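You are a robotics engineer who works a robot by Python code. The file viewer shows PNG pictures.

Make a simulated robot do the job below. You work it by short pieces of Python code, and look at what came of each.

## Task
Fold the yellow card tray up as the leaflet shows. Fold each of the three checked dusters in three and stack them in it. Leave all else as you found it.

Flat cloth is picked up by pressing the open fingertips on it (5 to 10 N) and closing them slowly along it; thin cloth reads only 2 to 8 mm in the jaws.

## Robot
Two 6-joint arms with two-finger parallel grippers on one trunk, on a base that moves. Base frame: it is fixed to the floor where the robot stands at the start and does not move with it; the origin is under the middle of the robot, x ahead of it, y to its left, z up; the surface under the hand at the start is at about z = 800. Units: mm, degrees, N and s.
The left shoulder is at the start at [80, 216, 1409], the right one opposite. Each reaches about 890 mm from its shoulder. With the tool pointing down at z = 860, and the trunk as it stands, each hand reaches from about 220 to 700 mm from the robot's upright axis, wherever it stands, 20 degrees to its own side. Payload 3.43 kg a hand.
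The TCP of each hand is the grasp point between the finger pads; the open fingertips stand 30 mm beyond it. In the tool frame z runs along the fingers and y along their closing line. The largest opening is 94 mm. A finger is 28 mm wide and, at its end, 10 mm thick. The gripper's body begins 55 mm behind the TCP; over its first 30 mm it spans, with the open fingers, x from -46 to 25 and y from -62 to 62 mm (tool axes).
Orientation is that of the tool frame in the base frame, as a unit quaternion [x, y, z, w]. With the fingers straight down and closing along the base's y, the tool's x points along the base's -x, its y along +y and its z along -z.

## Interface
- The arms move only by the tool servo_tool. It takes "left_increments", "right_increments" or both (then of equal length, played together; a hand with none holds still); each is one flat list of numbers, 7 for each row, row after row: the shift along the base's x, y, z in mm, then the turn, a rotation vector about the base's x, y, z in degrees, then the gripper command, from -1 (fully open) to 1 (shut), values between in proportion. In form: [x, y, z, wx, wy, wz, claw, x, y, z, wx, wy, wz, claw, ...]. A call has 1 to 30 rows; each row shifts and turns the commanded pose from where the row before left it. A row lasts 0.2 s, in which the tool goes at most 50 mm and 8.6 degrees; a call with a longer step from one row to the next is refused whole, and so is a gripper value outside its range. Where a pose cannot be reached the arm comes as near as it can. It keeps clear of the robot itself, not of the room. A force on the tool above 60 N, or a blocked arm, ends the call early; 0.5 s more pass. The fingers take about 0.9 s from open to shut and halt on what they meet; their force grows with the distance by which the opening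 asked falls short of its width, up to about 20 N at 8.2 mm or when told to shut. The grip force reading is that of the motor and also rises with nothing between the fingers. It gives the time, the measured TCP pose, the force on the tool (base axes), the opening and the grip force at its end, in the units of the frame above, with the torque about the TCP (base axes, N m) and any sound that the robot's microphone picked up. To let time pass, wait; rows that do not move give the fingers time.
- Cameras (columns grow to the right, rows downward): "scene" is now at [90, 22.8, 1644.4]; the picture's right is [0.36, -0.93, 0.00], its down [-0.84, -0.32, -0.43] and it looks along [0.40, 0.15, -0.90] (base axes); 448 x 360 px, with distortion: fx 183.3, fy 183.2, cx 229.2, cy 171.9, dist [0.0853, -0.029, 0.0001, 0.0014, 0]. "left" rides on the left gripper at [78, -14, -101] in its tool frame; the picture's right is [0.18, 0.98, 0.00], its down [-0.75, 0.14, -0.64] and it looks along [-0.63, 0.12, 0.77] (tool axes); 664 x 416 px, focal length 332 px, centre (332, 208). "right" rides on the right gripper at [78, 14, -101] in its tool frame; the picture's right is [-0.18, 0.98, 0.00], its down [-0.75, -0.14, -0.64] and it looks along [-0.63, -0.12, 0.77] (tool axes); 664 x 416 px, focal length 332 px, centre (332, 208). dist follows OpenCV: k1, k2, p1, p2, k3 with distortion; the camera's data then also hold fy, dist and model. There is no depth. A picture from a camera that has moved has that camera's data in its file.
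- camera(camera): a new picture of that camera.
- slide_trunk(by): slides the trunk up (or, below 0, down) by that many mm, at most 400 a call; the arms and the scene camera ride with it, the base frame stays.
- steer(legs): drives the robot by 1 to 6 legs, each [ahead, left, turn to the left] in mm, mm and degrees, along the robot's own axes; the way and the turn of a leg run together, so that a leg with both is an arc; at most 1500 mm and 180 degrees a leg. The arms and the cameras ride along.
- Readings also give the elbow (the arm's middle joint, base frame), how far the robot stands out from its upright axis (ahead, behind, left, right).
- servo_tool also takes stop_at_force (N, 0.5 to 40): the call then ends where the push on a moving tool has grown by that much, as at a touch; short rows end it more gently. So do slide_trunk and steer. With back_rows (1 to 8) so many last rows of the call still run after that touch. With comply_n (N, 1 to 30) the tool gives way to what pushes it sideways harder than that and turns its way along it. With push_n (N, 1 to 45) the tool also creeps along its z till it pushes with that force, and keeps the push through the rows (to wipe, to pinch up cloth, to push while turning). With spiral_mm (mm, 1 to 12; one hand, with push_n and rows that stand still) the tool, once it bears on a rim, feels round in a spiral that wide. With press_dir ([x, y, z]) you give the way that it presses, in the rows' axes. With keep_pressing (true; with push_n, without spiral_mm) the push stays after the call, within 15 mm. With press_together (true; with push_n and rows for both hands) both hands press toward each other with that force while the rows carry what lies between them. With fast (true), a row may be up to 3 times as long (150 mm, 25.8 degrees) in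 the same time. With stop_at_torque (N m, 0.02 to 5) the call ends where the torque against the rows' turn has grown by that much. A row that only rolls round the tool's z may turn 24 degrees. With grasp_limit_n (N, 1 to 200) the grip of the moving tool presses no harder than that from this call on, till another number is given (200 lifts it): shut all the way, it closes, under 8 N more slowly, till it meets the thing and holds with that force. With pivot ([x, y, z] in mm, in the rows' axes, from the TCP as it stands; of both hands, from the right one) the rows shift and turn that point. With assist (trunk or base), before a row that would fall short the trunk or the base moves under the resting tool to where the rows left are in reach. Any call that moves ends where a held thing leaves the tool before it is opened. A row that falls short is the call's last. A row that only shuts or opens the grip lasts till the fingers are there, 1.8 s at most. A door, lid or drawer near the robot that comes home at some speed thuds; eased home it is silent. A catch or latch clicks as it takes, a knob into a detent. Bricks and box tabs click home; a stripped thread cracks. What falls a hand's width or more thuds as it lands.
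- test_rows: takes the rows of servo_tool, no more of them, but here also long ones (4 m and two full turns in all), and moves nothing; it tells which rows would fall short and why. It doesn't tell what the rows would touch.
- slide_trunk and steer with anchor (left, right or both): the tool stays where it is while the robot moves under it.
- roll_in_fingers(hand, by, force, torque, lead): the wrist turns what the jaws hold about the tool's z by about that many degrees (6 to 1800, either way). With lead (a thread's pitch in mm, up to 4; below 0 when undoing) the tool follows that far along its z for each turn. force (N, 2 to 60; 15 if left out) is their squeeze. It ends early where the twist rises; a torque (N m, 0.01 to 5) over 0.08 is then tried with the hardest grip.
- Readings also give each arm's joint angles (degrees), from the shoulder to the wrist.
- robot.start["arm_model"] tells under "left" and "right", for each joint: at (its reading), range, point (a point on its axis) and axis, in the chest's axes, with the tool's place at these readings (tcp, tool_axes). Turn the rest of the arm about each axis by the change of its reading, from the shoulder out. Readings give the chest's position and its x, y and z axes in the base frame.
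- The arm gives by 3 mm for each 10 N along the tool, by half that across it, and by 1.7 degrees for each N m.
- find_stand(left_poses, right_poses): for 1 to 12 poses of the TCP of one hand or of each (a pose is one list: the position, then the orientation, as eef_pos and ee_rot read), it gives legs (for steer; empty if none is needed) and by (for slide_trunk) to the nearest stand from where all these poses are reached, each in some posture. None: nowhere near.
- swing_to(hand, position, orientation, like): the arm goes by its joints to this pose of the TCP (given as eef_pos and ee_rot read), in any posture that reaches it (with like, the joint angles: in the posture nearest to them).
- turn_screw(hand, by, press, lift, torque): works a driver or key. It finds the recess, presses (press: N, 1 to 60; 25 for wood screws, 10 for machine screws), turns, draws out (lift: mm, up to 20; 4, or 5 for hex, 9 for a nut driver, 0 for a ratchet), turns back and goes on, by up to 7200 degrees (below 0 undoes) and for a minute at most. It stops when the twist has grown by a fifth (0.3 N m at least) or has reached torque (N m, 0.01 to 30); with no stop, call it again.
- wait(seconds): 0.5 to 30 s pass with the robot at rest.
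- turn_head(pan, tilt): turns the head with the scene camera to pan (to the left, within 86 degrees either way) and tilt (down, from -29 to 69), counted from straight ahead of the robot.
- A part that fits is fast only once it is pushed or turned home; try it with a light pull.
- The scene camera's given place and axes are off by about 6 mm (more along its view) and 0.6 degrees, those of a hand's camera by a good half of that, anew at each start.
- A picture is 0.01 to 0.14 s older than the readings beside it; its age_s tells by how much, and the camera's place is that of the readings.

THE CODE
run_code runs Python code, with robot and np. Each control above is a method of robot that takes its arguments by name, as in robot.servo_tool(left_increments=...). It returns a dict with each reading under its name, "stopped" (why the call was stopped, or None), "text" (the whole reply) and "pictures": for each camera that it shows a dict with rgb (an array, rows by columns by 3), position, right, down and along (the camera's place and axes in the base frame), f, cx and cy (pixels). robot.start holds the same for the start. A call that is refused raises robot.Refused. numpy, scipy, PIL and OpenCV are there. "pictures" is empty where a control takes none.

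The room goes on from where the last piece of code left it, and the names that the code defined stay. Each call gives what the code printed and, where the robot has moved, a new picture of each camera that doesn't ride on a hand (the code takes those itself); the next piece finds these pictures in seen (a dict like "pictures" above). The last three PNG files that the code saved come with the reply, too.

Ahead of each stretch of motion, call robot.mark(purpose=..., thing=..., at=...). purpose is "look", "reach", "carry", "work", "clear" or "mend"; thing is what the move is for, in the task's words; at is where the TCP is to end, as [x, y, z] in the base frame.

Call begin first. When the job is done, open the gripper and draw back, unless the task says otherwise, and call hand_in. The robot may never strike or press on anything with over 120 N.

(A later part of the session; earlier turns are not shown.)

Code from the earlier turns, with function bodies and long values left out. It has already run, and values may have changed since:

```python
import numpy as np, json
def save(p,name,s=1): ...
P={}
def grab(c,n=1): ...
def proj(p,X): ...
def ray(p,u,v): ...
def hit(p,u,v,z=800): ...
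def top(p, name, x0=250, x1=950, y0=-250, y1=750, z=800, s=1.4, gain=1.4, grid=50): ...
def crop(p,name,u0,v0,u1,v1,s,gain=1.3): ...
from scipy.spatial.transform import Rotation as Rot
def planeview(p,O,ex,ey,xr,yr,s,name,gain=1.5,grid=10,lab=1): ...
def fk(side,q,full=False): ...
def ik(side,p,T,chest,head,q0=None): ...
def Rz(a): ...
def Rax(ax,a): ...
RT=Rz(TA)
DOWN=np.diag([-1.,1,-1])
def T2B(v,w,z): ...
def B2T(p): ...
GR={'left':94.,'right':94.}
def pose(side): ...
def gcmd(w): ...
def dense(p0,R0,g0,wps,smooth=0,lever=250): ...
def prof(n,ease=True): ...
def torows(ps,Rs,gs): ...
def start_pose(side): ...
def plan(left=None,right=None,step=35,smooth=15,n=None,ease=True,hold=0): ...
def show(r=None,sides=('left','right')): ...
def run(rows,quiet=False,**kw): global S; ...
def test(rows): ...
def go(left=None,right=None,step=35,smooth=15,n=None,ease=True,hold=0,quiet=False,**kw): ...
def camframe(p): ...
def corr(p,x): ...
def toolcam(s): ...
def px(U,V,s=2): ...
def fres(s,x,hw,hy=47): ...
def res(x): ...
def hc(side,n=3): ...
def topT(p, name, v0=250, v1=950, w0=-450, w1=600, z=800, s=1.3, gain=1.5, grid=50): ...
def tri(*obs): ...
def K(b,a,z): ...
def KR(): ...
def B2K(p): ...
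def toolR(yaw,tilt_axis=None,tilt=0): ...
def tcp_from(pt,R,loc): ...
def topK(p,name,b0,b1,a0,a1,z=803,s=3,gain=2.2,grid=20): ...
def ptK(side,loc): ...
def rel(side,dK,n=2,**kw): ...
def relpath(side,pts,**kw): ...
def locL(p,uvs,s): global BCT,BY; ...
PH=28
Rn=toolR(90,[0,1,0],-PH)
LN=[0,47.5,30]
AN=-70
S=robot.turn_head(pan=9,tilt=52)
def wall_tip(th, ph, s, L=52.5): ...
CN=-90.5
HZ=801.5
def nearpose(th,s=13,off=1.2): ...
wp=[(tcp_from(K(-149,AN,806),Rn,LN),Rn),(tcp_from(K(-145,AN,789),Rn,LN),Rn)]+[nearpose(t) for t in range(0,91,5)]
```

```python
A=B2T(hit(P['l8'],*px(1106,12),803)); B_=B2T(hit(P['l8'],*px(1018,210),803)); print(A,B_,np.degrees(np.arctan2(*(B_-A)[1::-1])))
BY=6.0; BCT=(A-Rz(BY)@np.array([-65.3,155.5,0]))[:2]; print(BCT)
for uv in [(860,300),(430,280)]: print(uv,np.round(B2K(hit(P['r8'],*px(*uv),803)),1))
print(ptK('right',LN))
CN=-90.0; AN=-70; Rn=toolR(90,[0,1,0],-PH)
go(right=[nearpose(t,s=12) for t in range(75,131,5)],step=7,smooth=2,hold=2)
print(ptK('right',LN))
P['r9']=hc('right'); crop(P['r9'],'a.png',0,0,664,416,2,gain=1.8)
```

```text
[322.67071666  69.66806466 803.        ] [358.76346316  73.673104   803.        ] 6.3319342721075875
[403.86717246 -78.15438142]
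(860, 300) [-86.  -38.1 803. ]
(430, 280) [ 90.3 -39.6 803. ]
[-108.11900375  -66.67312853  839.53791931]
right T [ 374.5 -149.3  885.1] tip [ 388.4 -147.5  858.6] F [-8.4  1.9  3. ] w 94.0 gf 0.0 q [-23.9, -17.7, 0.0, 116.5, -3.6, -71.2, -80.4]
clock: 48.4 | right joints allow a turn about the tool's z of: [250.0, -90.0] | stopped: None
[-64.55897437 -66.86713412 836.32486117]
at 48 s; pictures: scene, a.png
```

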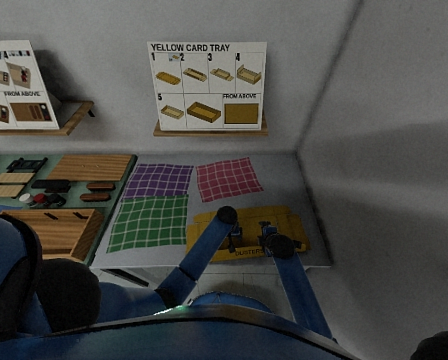

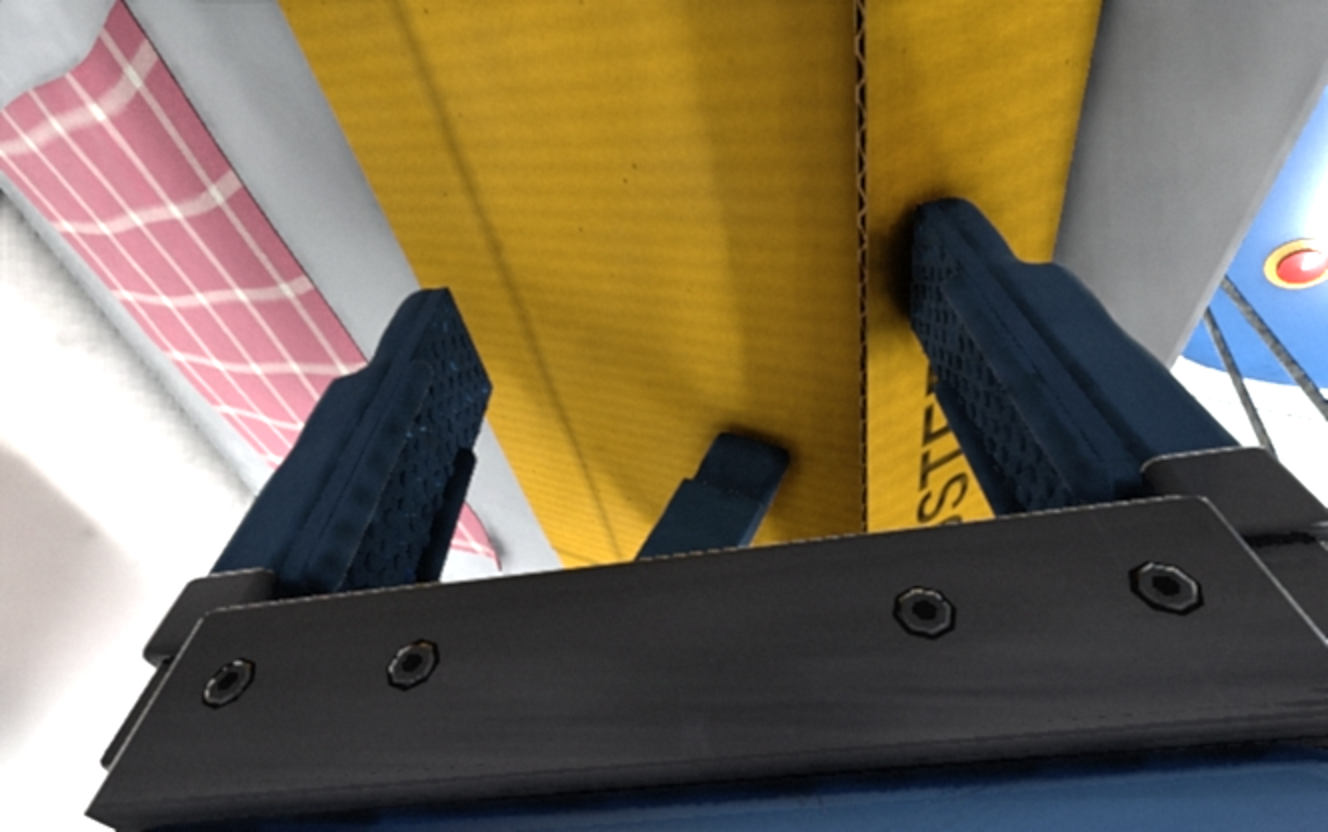

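```python
for uv in [(1098,10),(1056,258),(400,2),(610,560)]: print(uv,np.round(B2K(hit(P['r9'],*px(*uv),802)),1))
Rg=toolR(90,[0,1,0],-8)
robot.mark(purpose="reach",thing="yellow card tray, near long wall",at=list(K(-93,-10,845)))
go(right=[nearpose(105,s=12),(K(-98,-62,868),Rg,70)],step=18,smooth=5)
P['r10']=hc('right'); crop(P['r10'],'a.png',0,0,664,416,2,gain=1.8)
print(B2K(P['r10']['position']))
```

```text
(1098, 10) [ -88.  -104.9  802. ]
(1056, 258) [-89.4 -53.6 802. ]
(400, 2) [  89.8 -124.   802. ]
(610, 560) [ 98.7 151.4 802. ]
right T [ 316.3 -151.2  866.9] tip [ 320.8 -150.8  837.2] F [ 0.4 -0.7  1.4] w 71.6 gf 0.0 q [-25.2, -16.3, 0.0, 116.2, -1.4, -91.5, -80.1]
clock: 51.0 | right joints allow a turn about the tool's z of: [250.0, -90.0] | stopped: None
[-118.19911243 -138.81380165  958.47014388]
at 51 s; pictures: scene, a.png
```

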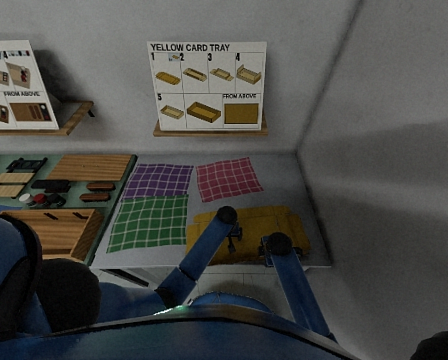

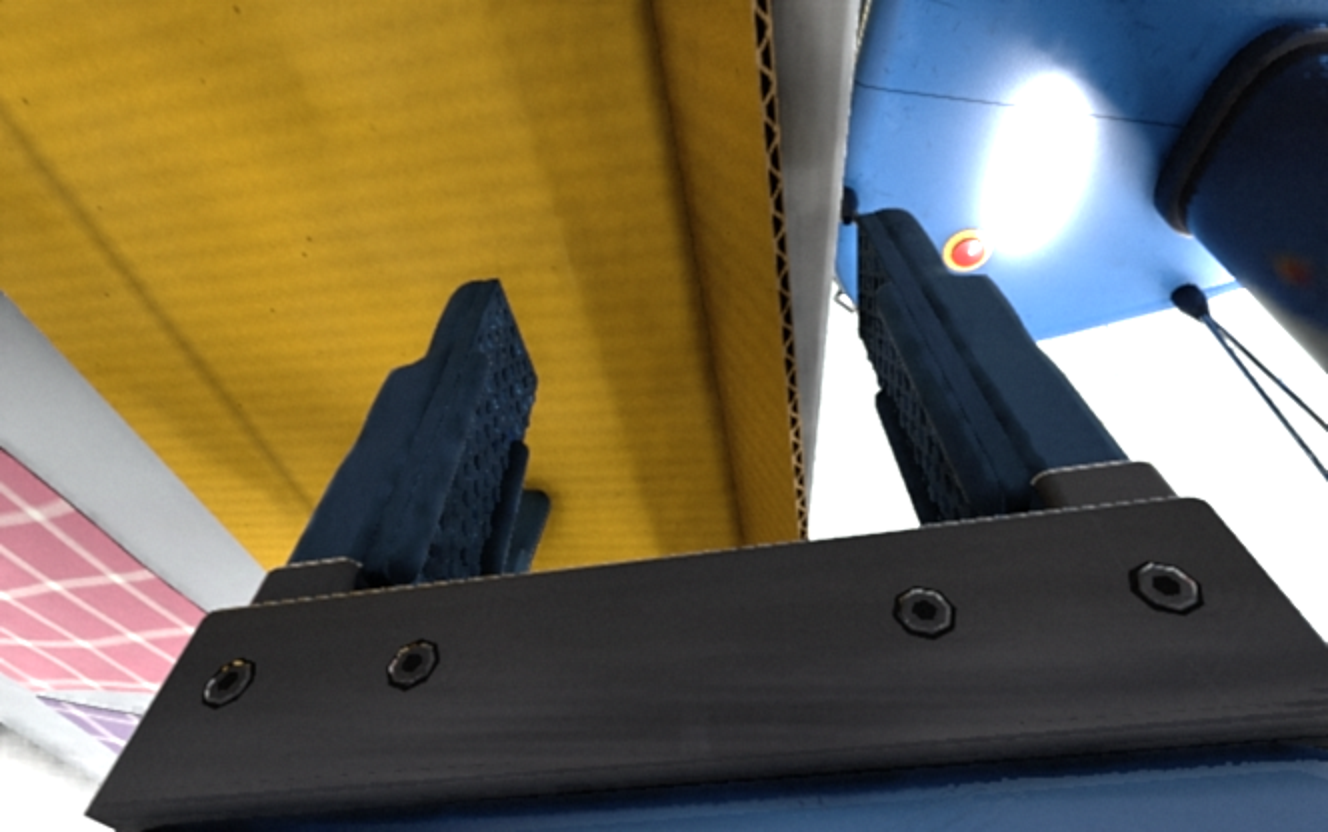

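```python
def KP(p):
    q=dict(p); M=KR().T
    q['position']=B2K(p['position'])
    for k in ('right','down','along'): q[k]=M@p[k]
    return q
def wall_angle(p,uv,c,sgn,L=52.5,axis=0,hz=801.5):
    # ray meets cylinder of radius L about the crease (at coordinate c on K-axis 'axis'); sgn = outward direction
    q=KP(p); d=ray(q,*uv); o=q['position']
    o2=np.array([o[axis]-c,o[2]-hz]); d2=np.array([d[axis],d[2]])
    a=d2@d2;b=2*o2@d2;cc=o2@o2-L*L; t=(-b-np.sqrt(max(b*b-4*a*cc,0)))/(2*a); X=o2+t*d2
    return round(float(np.degrees(np.arctan2(X[1],sgn*X[0]))),1),np.round(o+t*d,1)
for uv in [(652,20),(700,300),(742,540),(0,102),(310,505)]: print(uv,np.round(B2K(hit(P['r10'],*px(*uv),803)),1))
for uv in [(765,20),(783,280),(803,530)]: print(wall_angle(P['r10'],px(*uv),-88,-1))
for uv in [(859,20),(863,280),(864,520)]: print(wall_angle(P['r9'],px(*uv),-88,-1))
```

```text
(652, 20) [ -86.7 -113.4  803. ]
(700, 300) [-86.7 -45.9 803. ]
(742, 540) [-86.9  57.6 803. ]
(0, 102) [  87.1 -121.9  803. ]
(310, 505) [ 89.2  36.  803. ]
(62.6, array([-112.2, -118.2,  848.1]))
(63.0, array([-111.9,  -75.8,  848.3]))
(62.8, array([-112. ,   -3.6,  848.2]))
(128.3, array([ -55.5, -116.6,  842.7]))
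(127.5, array([-56.1, -69.3, 843.2]))
(127.5, array([-56.1,   7.5, 843.2]))
at 51 s; pictures: none, as the robot has not moved
```

```python
CN=-88.0; PH=10; Rn=toolR(90,[0,1,0],-PH); AN=-64; LN=[0,35.5,30]
def arc_tip(th,r,off=2.5):
    t=np.radians(th); return r*np.cos(t)+off*np.sin(t), r*np.sin(t)-off*np.cos(t)
def nearpose(th,r=40):
    o,h=arc_tip(th,r); return (tcp_from(K(CN-o,AN,802+h),Rn,LN),Rn)
robot.mark(purpose="work",thing="yellow card tray, near long wall",at=list(nearpose(158)[0]))
go(right=[nearpose(t) for t in range(62,153,6)],step=11,smooth=2,hold=2)
print(ptK('right',LN))
P['r11']=hc('right'); crop(P['r11'],'a.png',0,0,664,416,2,gain=1.8)
```

```text
right T [ 383.7 -144.2  863. ] tip [ 388.1 -143.8  833.3] F [-8.9 -3.2 13.4] w 70.9 gf 3.8 q [-23.1, -5.5, 0.0, 105.6, -1.3, -91.8, -82.3]
clock: 53.5 | right joints allow a turn about the tool's z of: [250.0, -90.0] | stopped: None
[-57.63227117 -63.7858517  828.05106327]
at 54 s; pictures: scene, a.png
```

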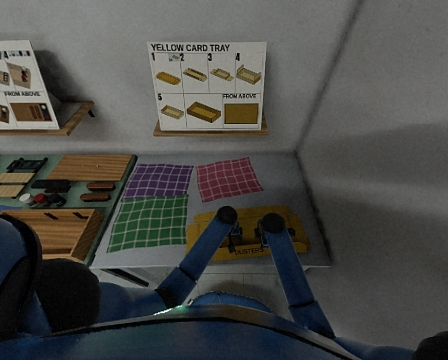

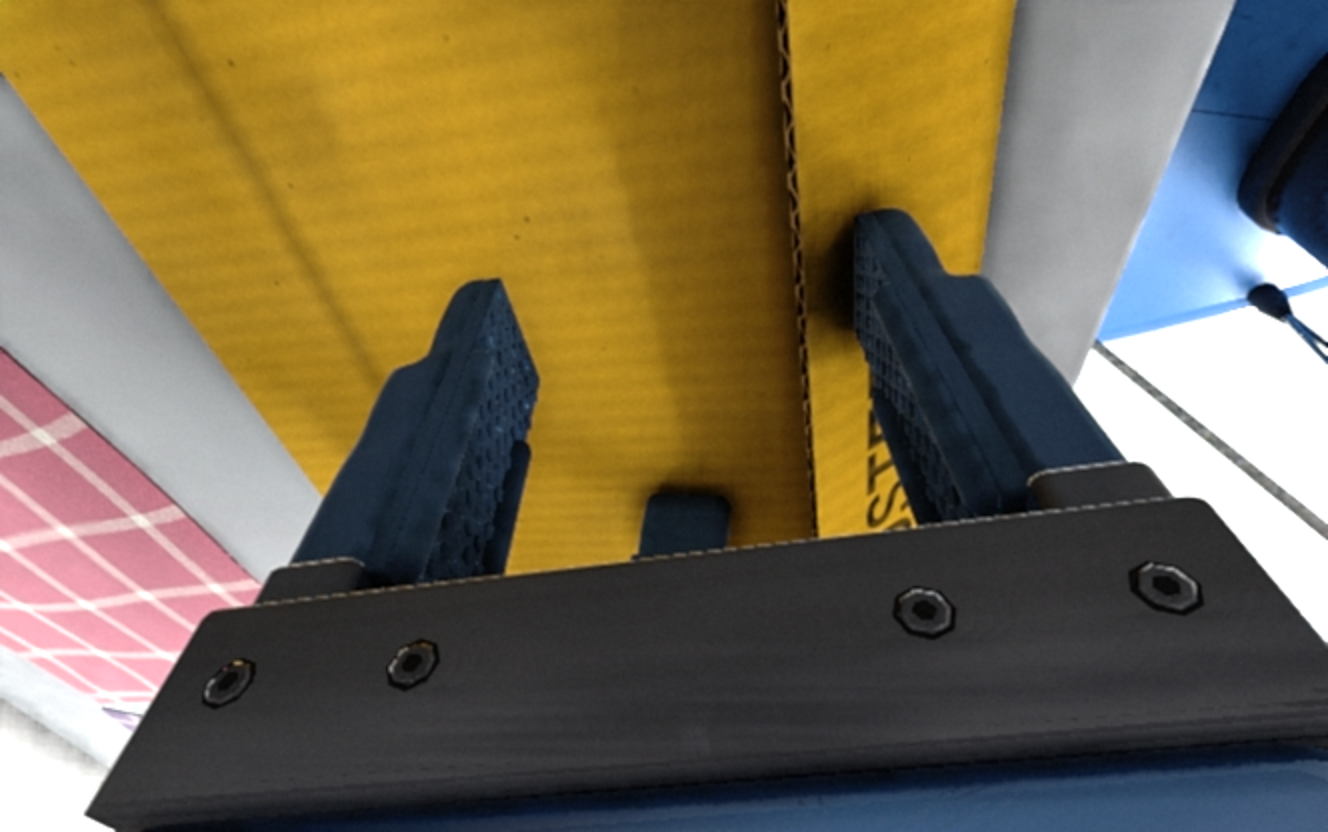

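```python
for uv in [(783,20),(798,280),(814,520)]: print(wall_angle(P['r11'],px(*uv),-88,-1))
for uv in [(1014,10),(983,270),(160,2),(375,365)]: print(uv,np.round(B2K(hit(P['r11'],*px(*uv),802)),1))
print(S['text'])
```

```text
(141.9, array([ -46.7, -115.9,  833.9]))
(142.2, array([-46.5, -69.5, 833.7]))
(141.6, array([-46.8,   4.1, 834.1]))
(1014, 10) [ -88.3 -104.9  802. ]
(983, 270) [-89.1 -49.9 802. ]
(160, 2) [  89.4 -134.7  802. ]
(375, 365) [ 87.6 -33.8 802. ]
clock: 53.5
left_eef_pos: [389.4, 69.5, 832.8]
left_ee_rot: [-0.083, 0.997, 0.0, 0.005]
left_wrist_force: [4.8, 5.2, 38.3]
left_mean force: [5.05, 5.25, 38.16]
left_still pressing with: 40
left_torque: [0.38, 0.27, 0.28]
left_grip_width: 94.0
left_gripper_force: 0.0
left_joint angles: [-25.2, -2.1, 0.0, 97.0, -0.2, -94.6, 34.7]
left_elbow: [102.0, 205.0, 1046.0]
right_eef_pos: [401.5, -82.4, 863.0]
right_ee_rot: [0.792, -0.606, 0.047, -0.058]
right_wrist_force: [-8.3, -4.6, 13.4]
right_mean force: [-8.9, -4.23, 14.15]
right_torque: [0.15, 0.73, 0.07]
right_grip_width: 70.9
right_gripper_force: 3.8
right_joint angles: [-23.1, -5.5, 0.0, 105.6, -1.3, -91.8, -82.3]
right_elbow: [82.0, -215.0, 1045.0]
right joints allow a turn about the tool's z of: [250.0, -90.0]
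trunk travel left (down, up): [-741.0, 99.0]
robot x, y, heading: [-2.8, -0.3, -0.1]
stands out: [450.0, 330.0, 310.0, 310.0]
chest position: [-5.0, -0.0, 1409.3]
chest axes: [[1.0, -0.0001, 0.0038], [0.0001, 1.0, 0.0], [-0.0038, 0.0, 1.0]]
head pan, tilt: [9.0, 52.0]
at 54 s; pictures: none, as the robot has not moved
```

```python
relpath('right',[[0,0,0],[1.1,0,-1.7],[2.2,0,-3.4],[2.2,0,-3.4],[2.2,0,-3.4]])
print(ptK('right',LN))
P['r12']=hc('right'); crop(P['r12'],'a.png',0,0,664,416,2,gain=1.8)
```

```text
right T [ 385.8 -144.   860.5] tip [ 390.2 -143.6  830.8] F [-9.5 -3.3 14.7] w 71.1 gf 4.1 q [-23.0, -5.1, 0.0, 104.7, -1.2, -91.5, -82.4]
clock: 55.0 | right joints allow a turn about the tool's z of: [250.0, -90.0] | stopped: None
[-55.51688105 -63.7947532  825.58804976]
at 55 s; pictures: scene, a.png
```

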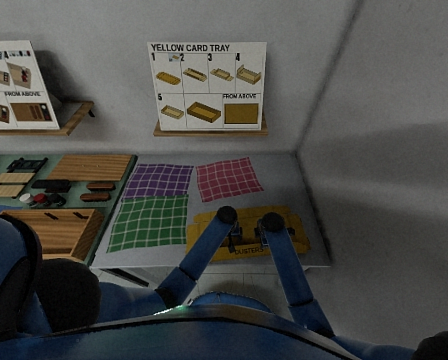

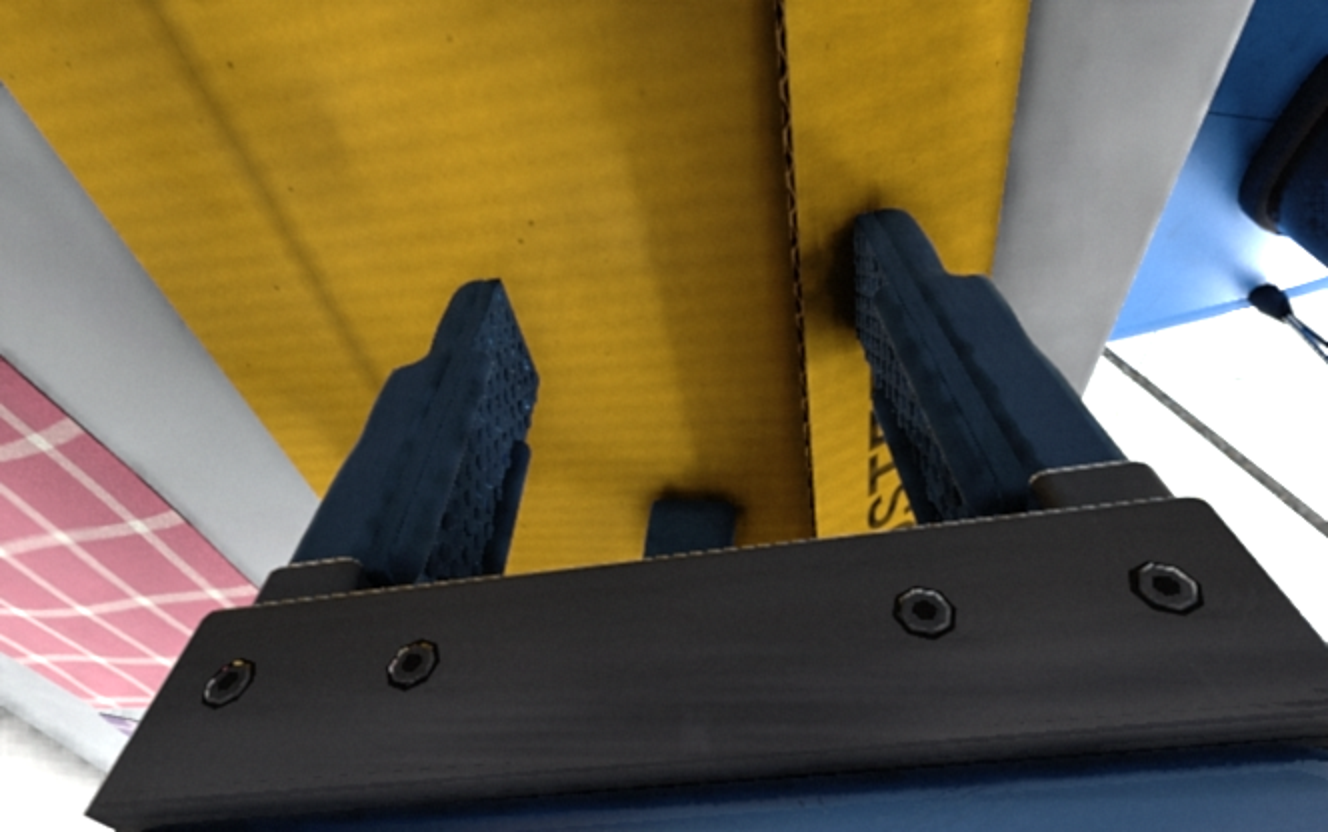

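```python
relpath('right',[[0,0,0],[1.6,0,-3.5],[3,0,-7.5],[4.2,0,-12],[4.2,0,-12],[4.2,0,-12],[4.2,0,-12]])
t=ptK('right',LN); print(t, np.degrees(np.arctan2(t[2]-802,-(t[0]+88)))+3.5)
P['r12']=hc('right'); crop(P['r12'],'a.png',0,0,664,416,2,gain=1.8)
```

```text
right T [ 391.2 -143.5  850.8] tip [ 395.5 -143.1  821.1] F [-8.4 -3.  19.7] w 70.7 gf 3.1 q [-22.8, -4.2, 0.0, 102.1, -1.2, -90.0, -82.5]
clock: 57.1 | right joints allow a turn about the tool's z of: [250.0, -90.0] | stopped: None
[-50.2847007  -63.90912872 816.02388416] 163.10308283508624
at 57 s; pictures: scene, a.png
```

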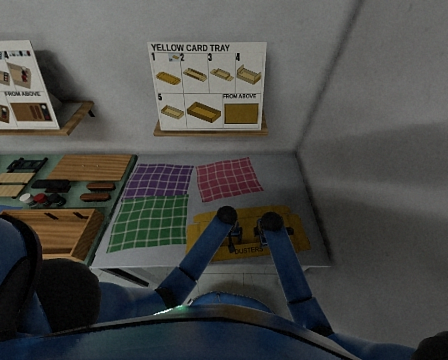

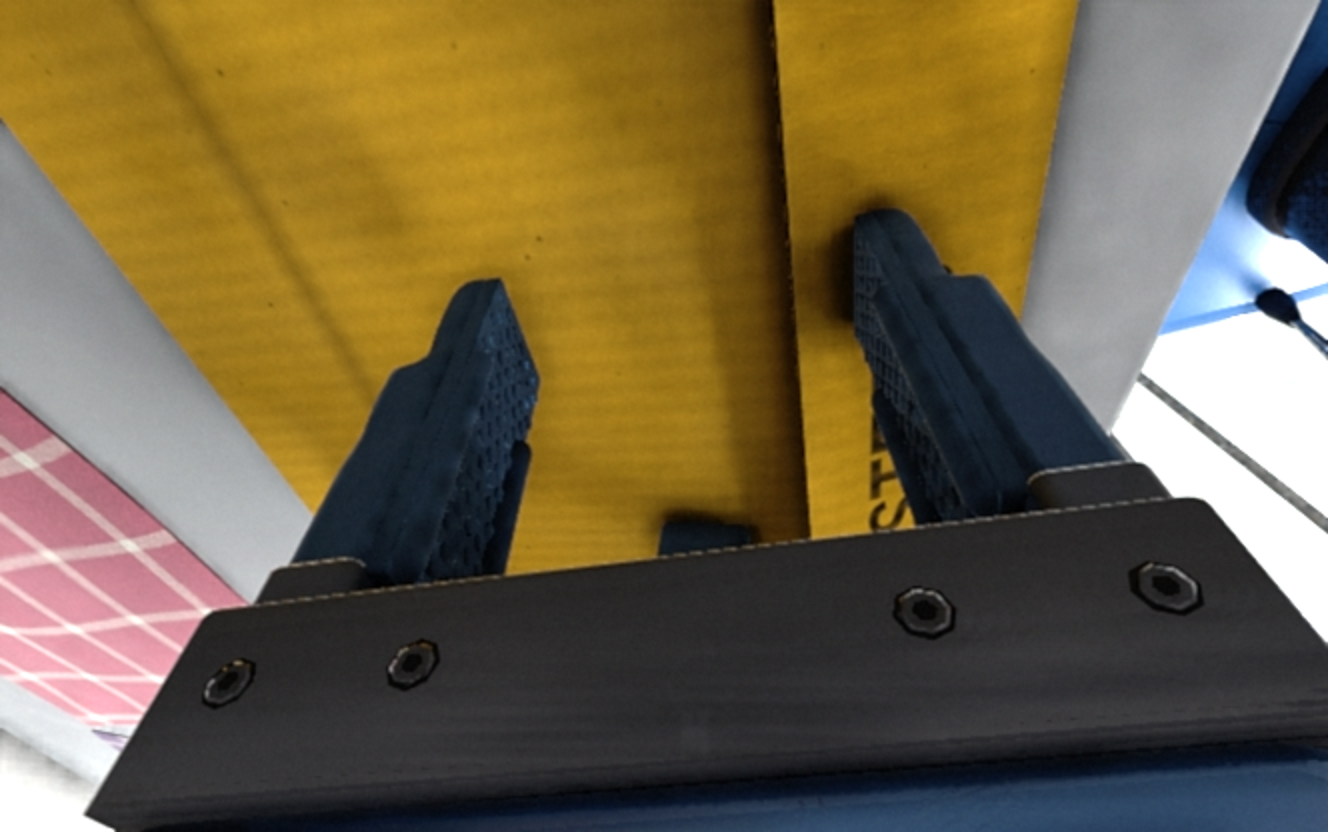

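```python
robot.mark(purpose="reach",thing="yellow card tray, near long wall",at=list(K(-92,-62,865)))
Rg=toolR(90,[0,1,0],-5)
go(right=[nearpose(t,38) for t in (148,130,112,95)]+[(K(-92,-62,868),Rg,70)],step=18,smooth=3)
P['r10']=hc('right'); crop(P['r10'],'a.png',0,0,664,416,2,gain=1.8)
```

```text
right T [ 321.6 -149.5  860.7] tip [ 325.  -149.2  830.9] F [ 0.8 -0.2  1.5] w 69.1 gf 0.0 q [-25.0, -14.4, 0.0, 113.6, -1.2, -92.8, -80.0]
clock: 58.9 | right joints allow a turn about the tool's z of: [250.0, -90.0] | stopped: None
at 59 s; pictures: scene, a.png
```

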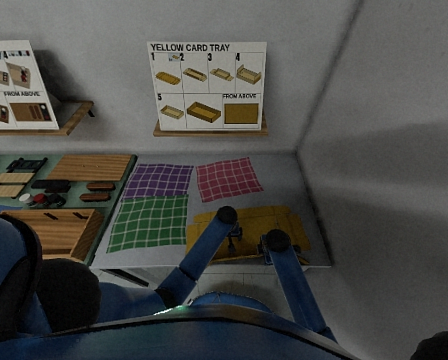

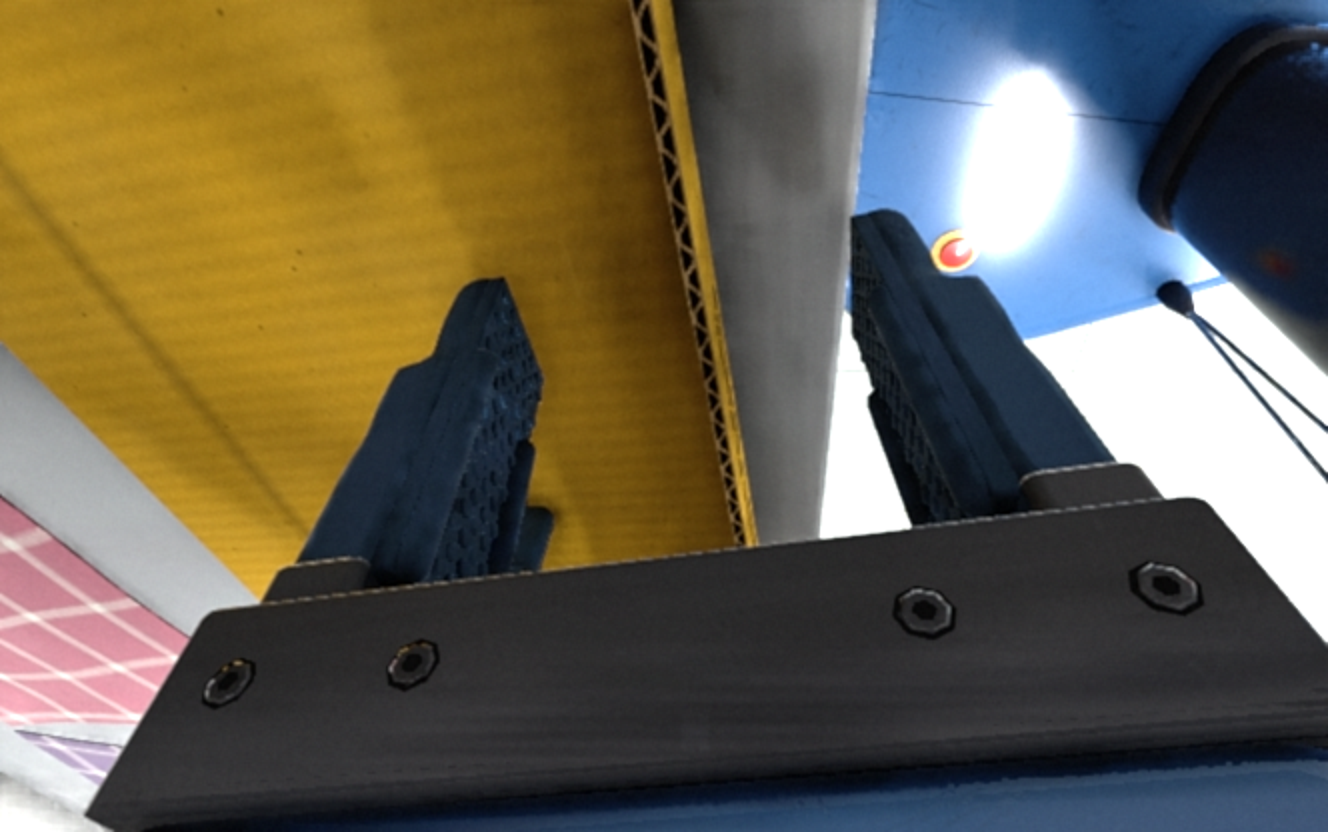

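```python
for uv in [(641,10),(690,280),(738,530)]: print(wall_angle(P['r10'],px(*uv),-88,-1))
for uv in [(672,10),(757,540),(0,163),(305,530),(876,10),(821,535)]: print(uv,np.round(B2K(hit(P['r10'],*px(*uv),802)),1),np.round(B2T(hit(P['r10'],*px(*uv),800)),1))
P['s5']=grab('scene',8); topT(P['s5'],'a.png',200,700,-450,400,s=1.6,z=801)
```

```text
(85.4, array([ -92.2, -122.9,  853.8]))
(85.5, array([-92.1, -82.8, 853.8]))
(85.0, array([-92.5, -16.9, 853.8]))
(672, 10) [ -88.9 -114.3  802. ] [ 327.6 -200.7  800. ]
(757, 540) [-89.4  51.9 802. ] [309.5 -33.4 800. ]
(0, 163) [  90.3 -109.8  802. ] [ 507.8 -177.3  800. ]
(305, 530) [ 89.8  38.5 802. ] [491.5 -27.9 800. ]
(876, 10) [-127.8 -107.6  802. ] [ 287.7 -198.2  800. ]
(821, 535) [-111.8   50.   802. ] [287.2 -37.7 800. ]
at 59 s; pictures: a.png
```

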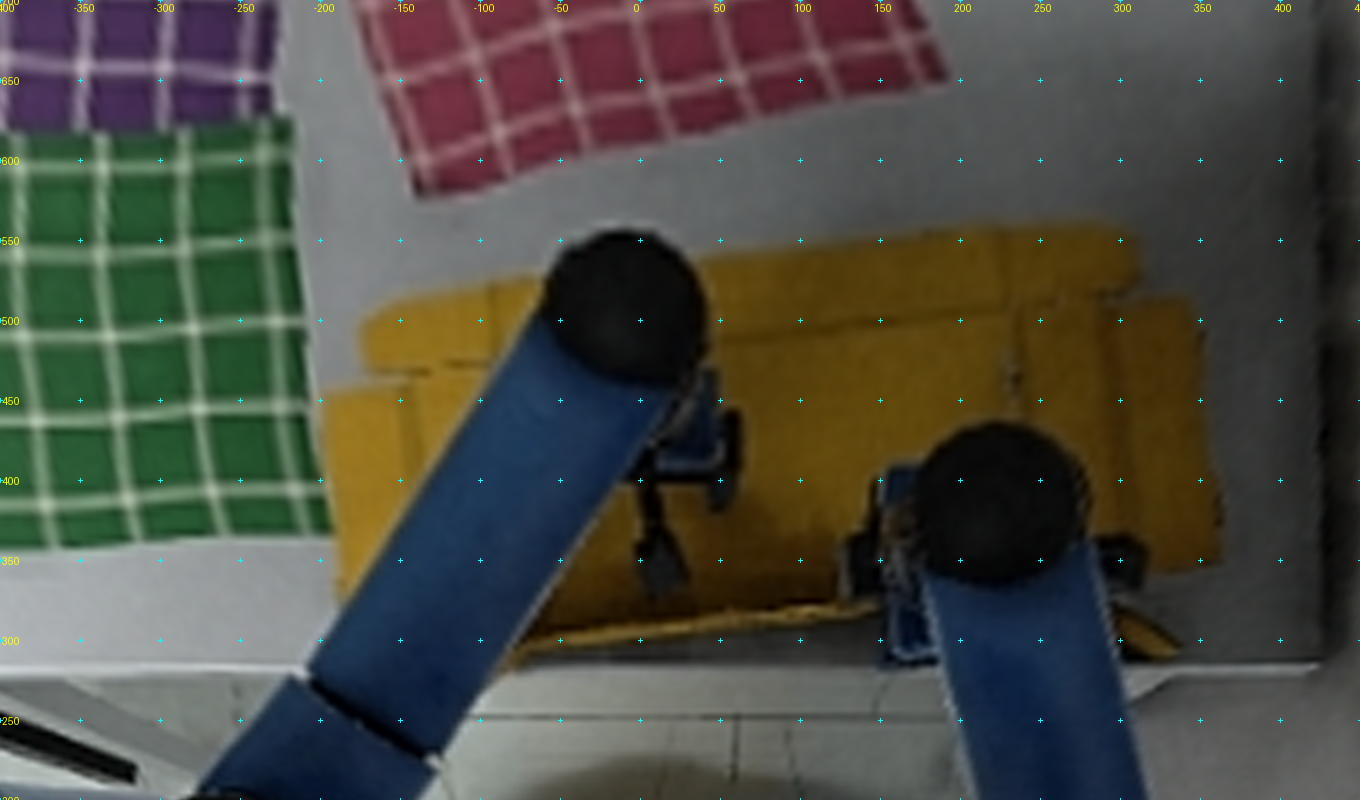

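```python
crop(P['s5'],'a.png',180,195,330,290,9,gain=2)
topK(P['s5'],'b.png',-200,60,-300,300,z=848,s=2.3,gain=2,grid=20)
P['l9']=hc('left'); crop(P['l9'],'c.png',0,0,664,416,2,gain=1.8)
```

```text
at 59 s; pictures: a.png, b.png, c.png
```

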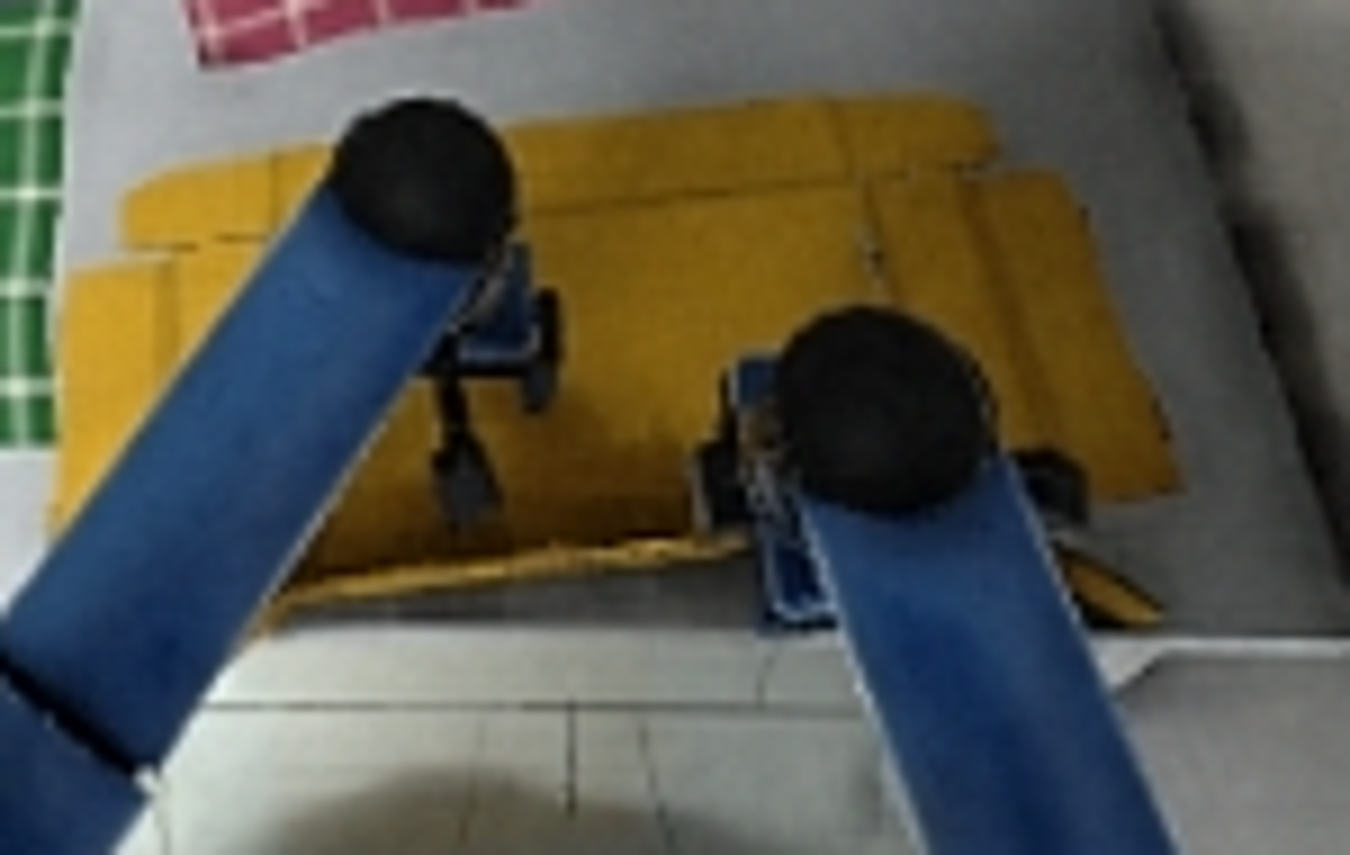

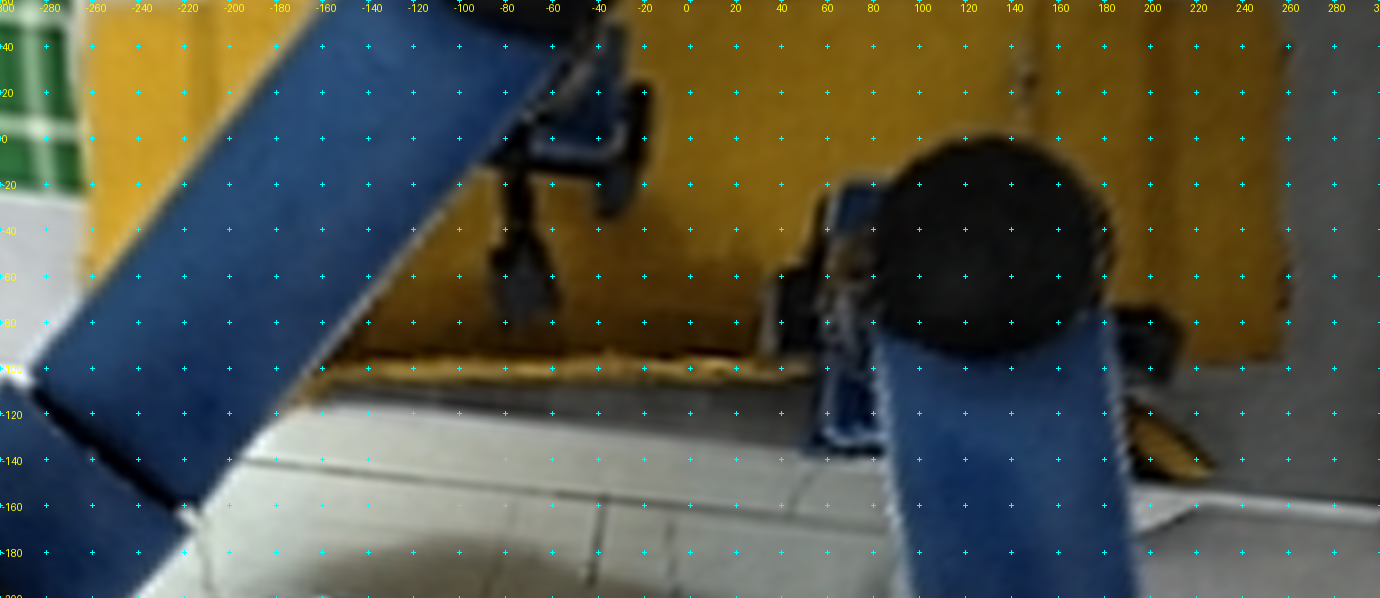

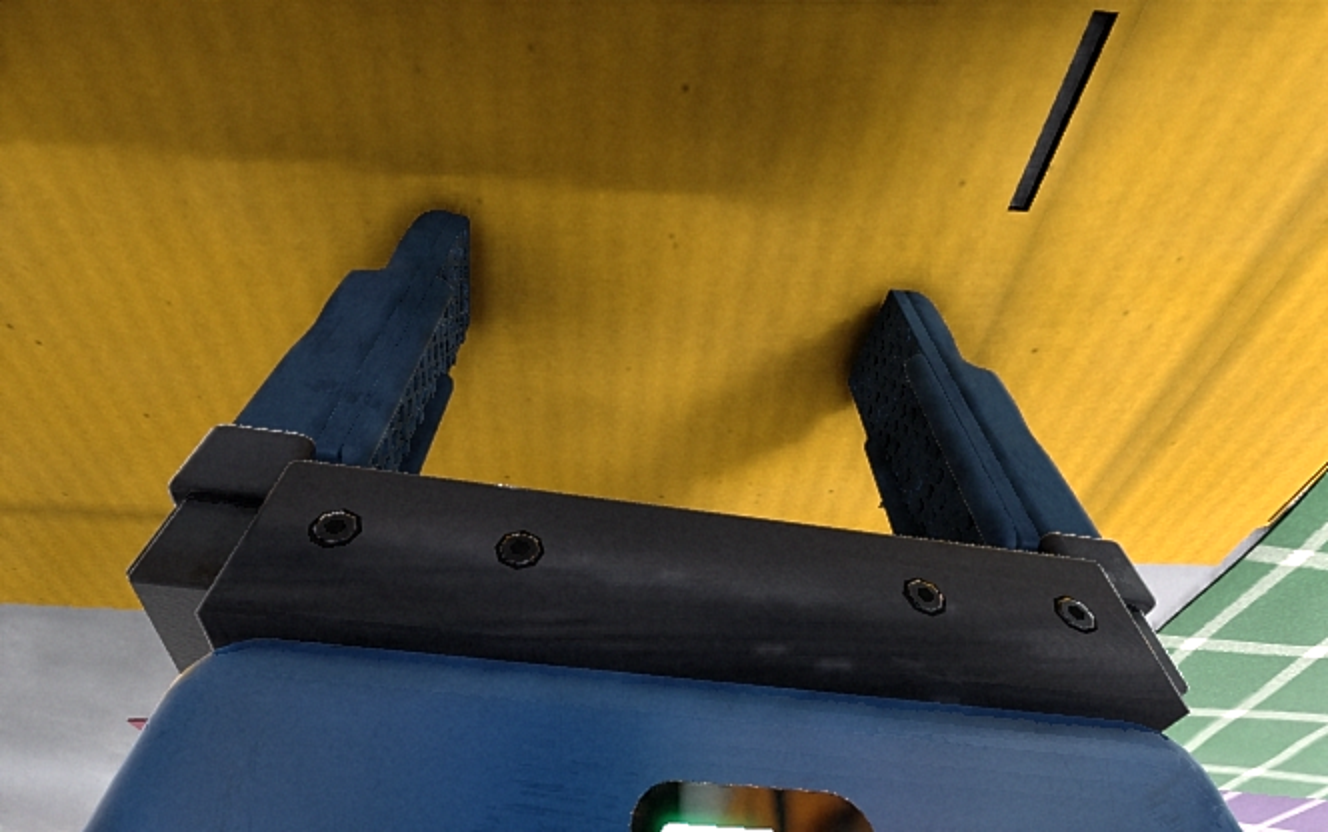

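```python
def TR(yaw,axis=None,tilt=0):
    R=Rz(yaw)@DOWN
    if tilt: R=Rax(axis,tilt)@R
    return RT@R
pl,Rl=pose('left')
Rwait=TR(-90,[0,1,0],-20)
wait=T2B(330,215,985)
robot.mark(purpose="reach",thing="yellow card tray, near long wall",at=list(K(-91.8,8,845)))
rwl=plan(left=[(pl+[0,0,85],Rl),(T2B(370,120,975),Rot.from_matrix([Rl,Rwait]).mean().as_matrix()),(wait,Rwait)],step=45)
N=len(rwl['left'])
rwr=plan(right=[(K(-92.5,-20,856),Rg,50),(K(-92,8,849),Rg,30)],n=7)
z=np.zeros((N-7,7)); z[:,6]=gcmd(GR['right'])
rw={'left':rwl['left'],'right':np.vstack([z,rwr['right']])}
test(rw); run(rw)
print(B2K(pose('right')[0]))
P['r13']=hc('right'); crop(P['r13'],'a.png',0,0,664,416,2,gain=1.8)
P['l9']=hc('left'); crop(P['l9'],'b.png',0,0,664,416,2,gain=1.6)
```

```text
13 rows: every row is in reach
Traceback (most recent call last):
  File "code43", line 15, in <module>
    test(rw); run(rw)
              ~~~^^^^
  File "code7", line 56, in run
    S=robot.servo_tool(**a,**kw)
Refused: row 4 steps farther than a row can; nothing moved
at 59 s; pictures: scene
```

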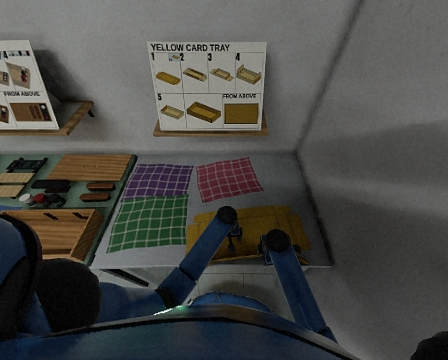

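```python
rwl=plan(left=[(pl+[0,0,90],Rl),(T2B(370,120,985),Rot.from_matrix([Rl,Rwait]).mean().as_matrix()),(wait,Rwait)],step=35)
N=len(rwl['left'])
z=np.zeros((N-7,7)); z[:,6]=gcmd(GR['right'])
rw={'left':rwl['left'],'right':np.vstack([z,rwr['right']])}
run(rw)
print(B2K(pose('right')[0]))
P['r13']=hc('right'); crop(P['r13'],'a.png',0,0,664,416,2,gain=1.8)
P['l9']=hc('left'); crop(P['l9'],'b.png',0,0,664,416,2,gain=1.6)
P['s5']=grab('scene',6);crop(P['s5'],'c.png',170,185,330,290,8,gain=2)
```

```text
left T [326.6 215.8 966.9] tip [336.8 216.  938.7] F [-0.3 -0.8  0.3] w 94.0 gf 0.1 q [14.2, -33.0, 0.0, 143.1, 1.2, -90.3, -95.6]
right T [311.8 -80.1 848.9] tip [314.3 -79.7 819. ] F [-0.4 -1.3  0.4] w 29.9 gf 0.0 q [-38.8, -10.9, 0.0, 108.8, -1.8, -93.4, -66.2]
clock: 63.3 | left joints allow a turn about the tool's z of: [70.0, -260.0] | right joints allow a turn about the tool's z of: [230.0, -100.0] | stopped: None
[-91.74837819   7.72280195 848.9       ]
at 63 s; pictures: scene, a.png, b.png, c.png
```

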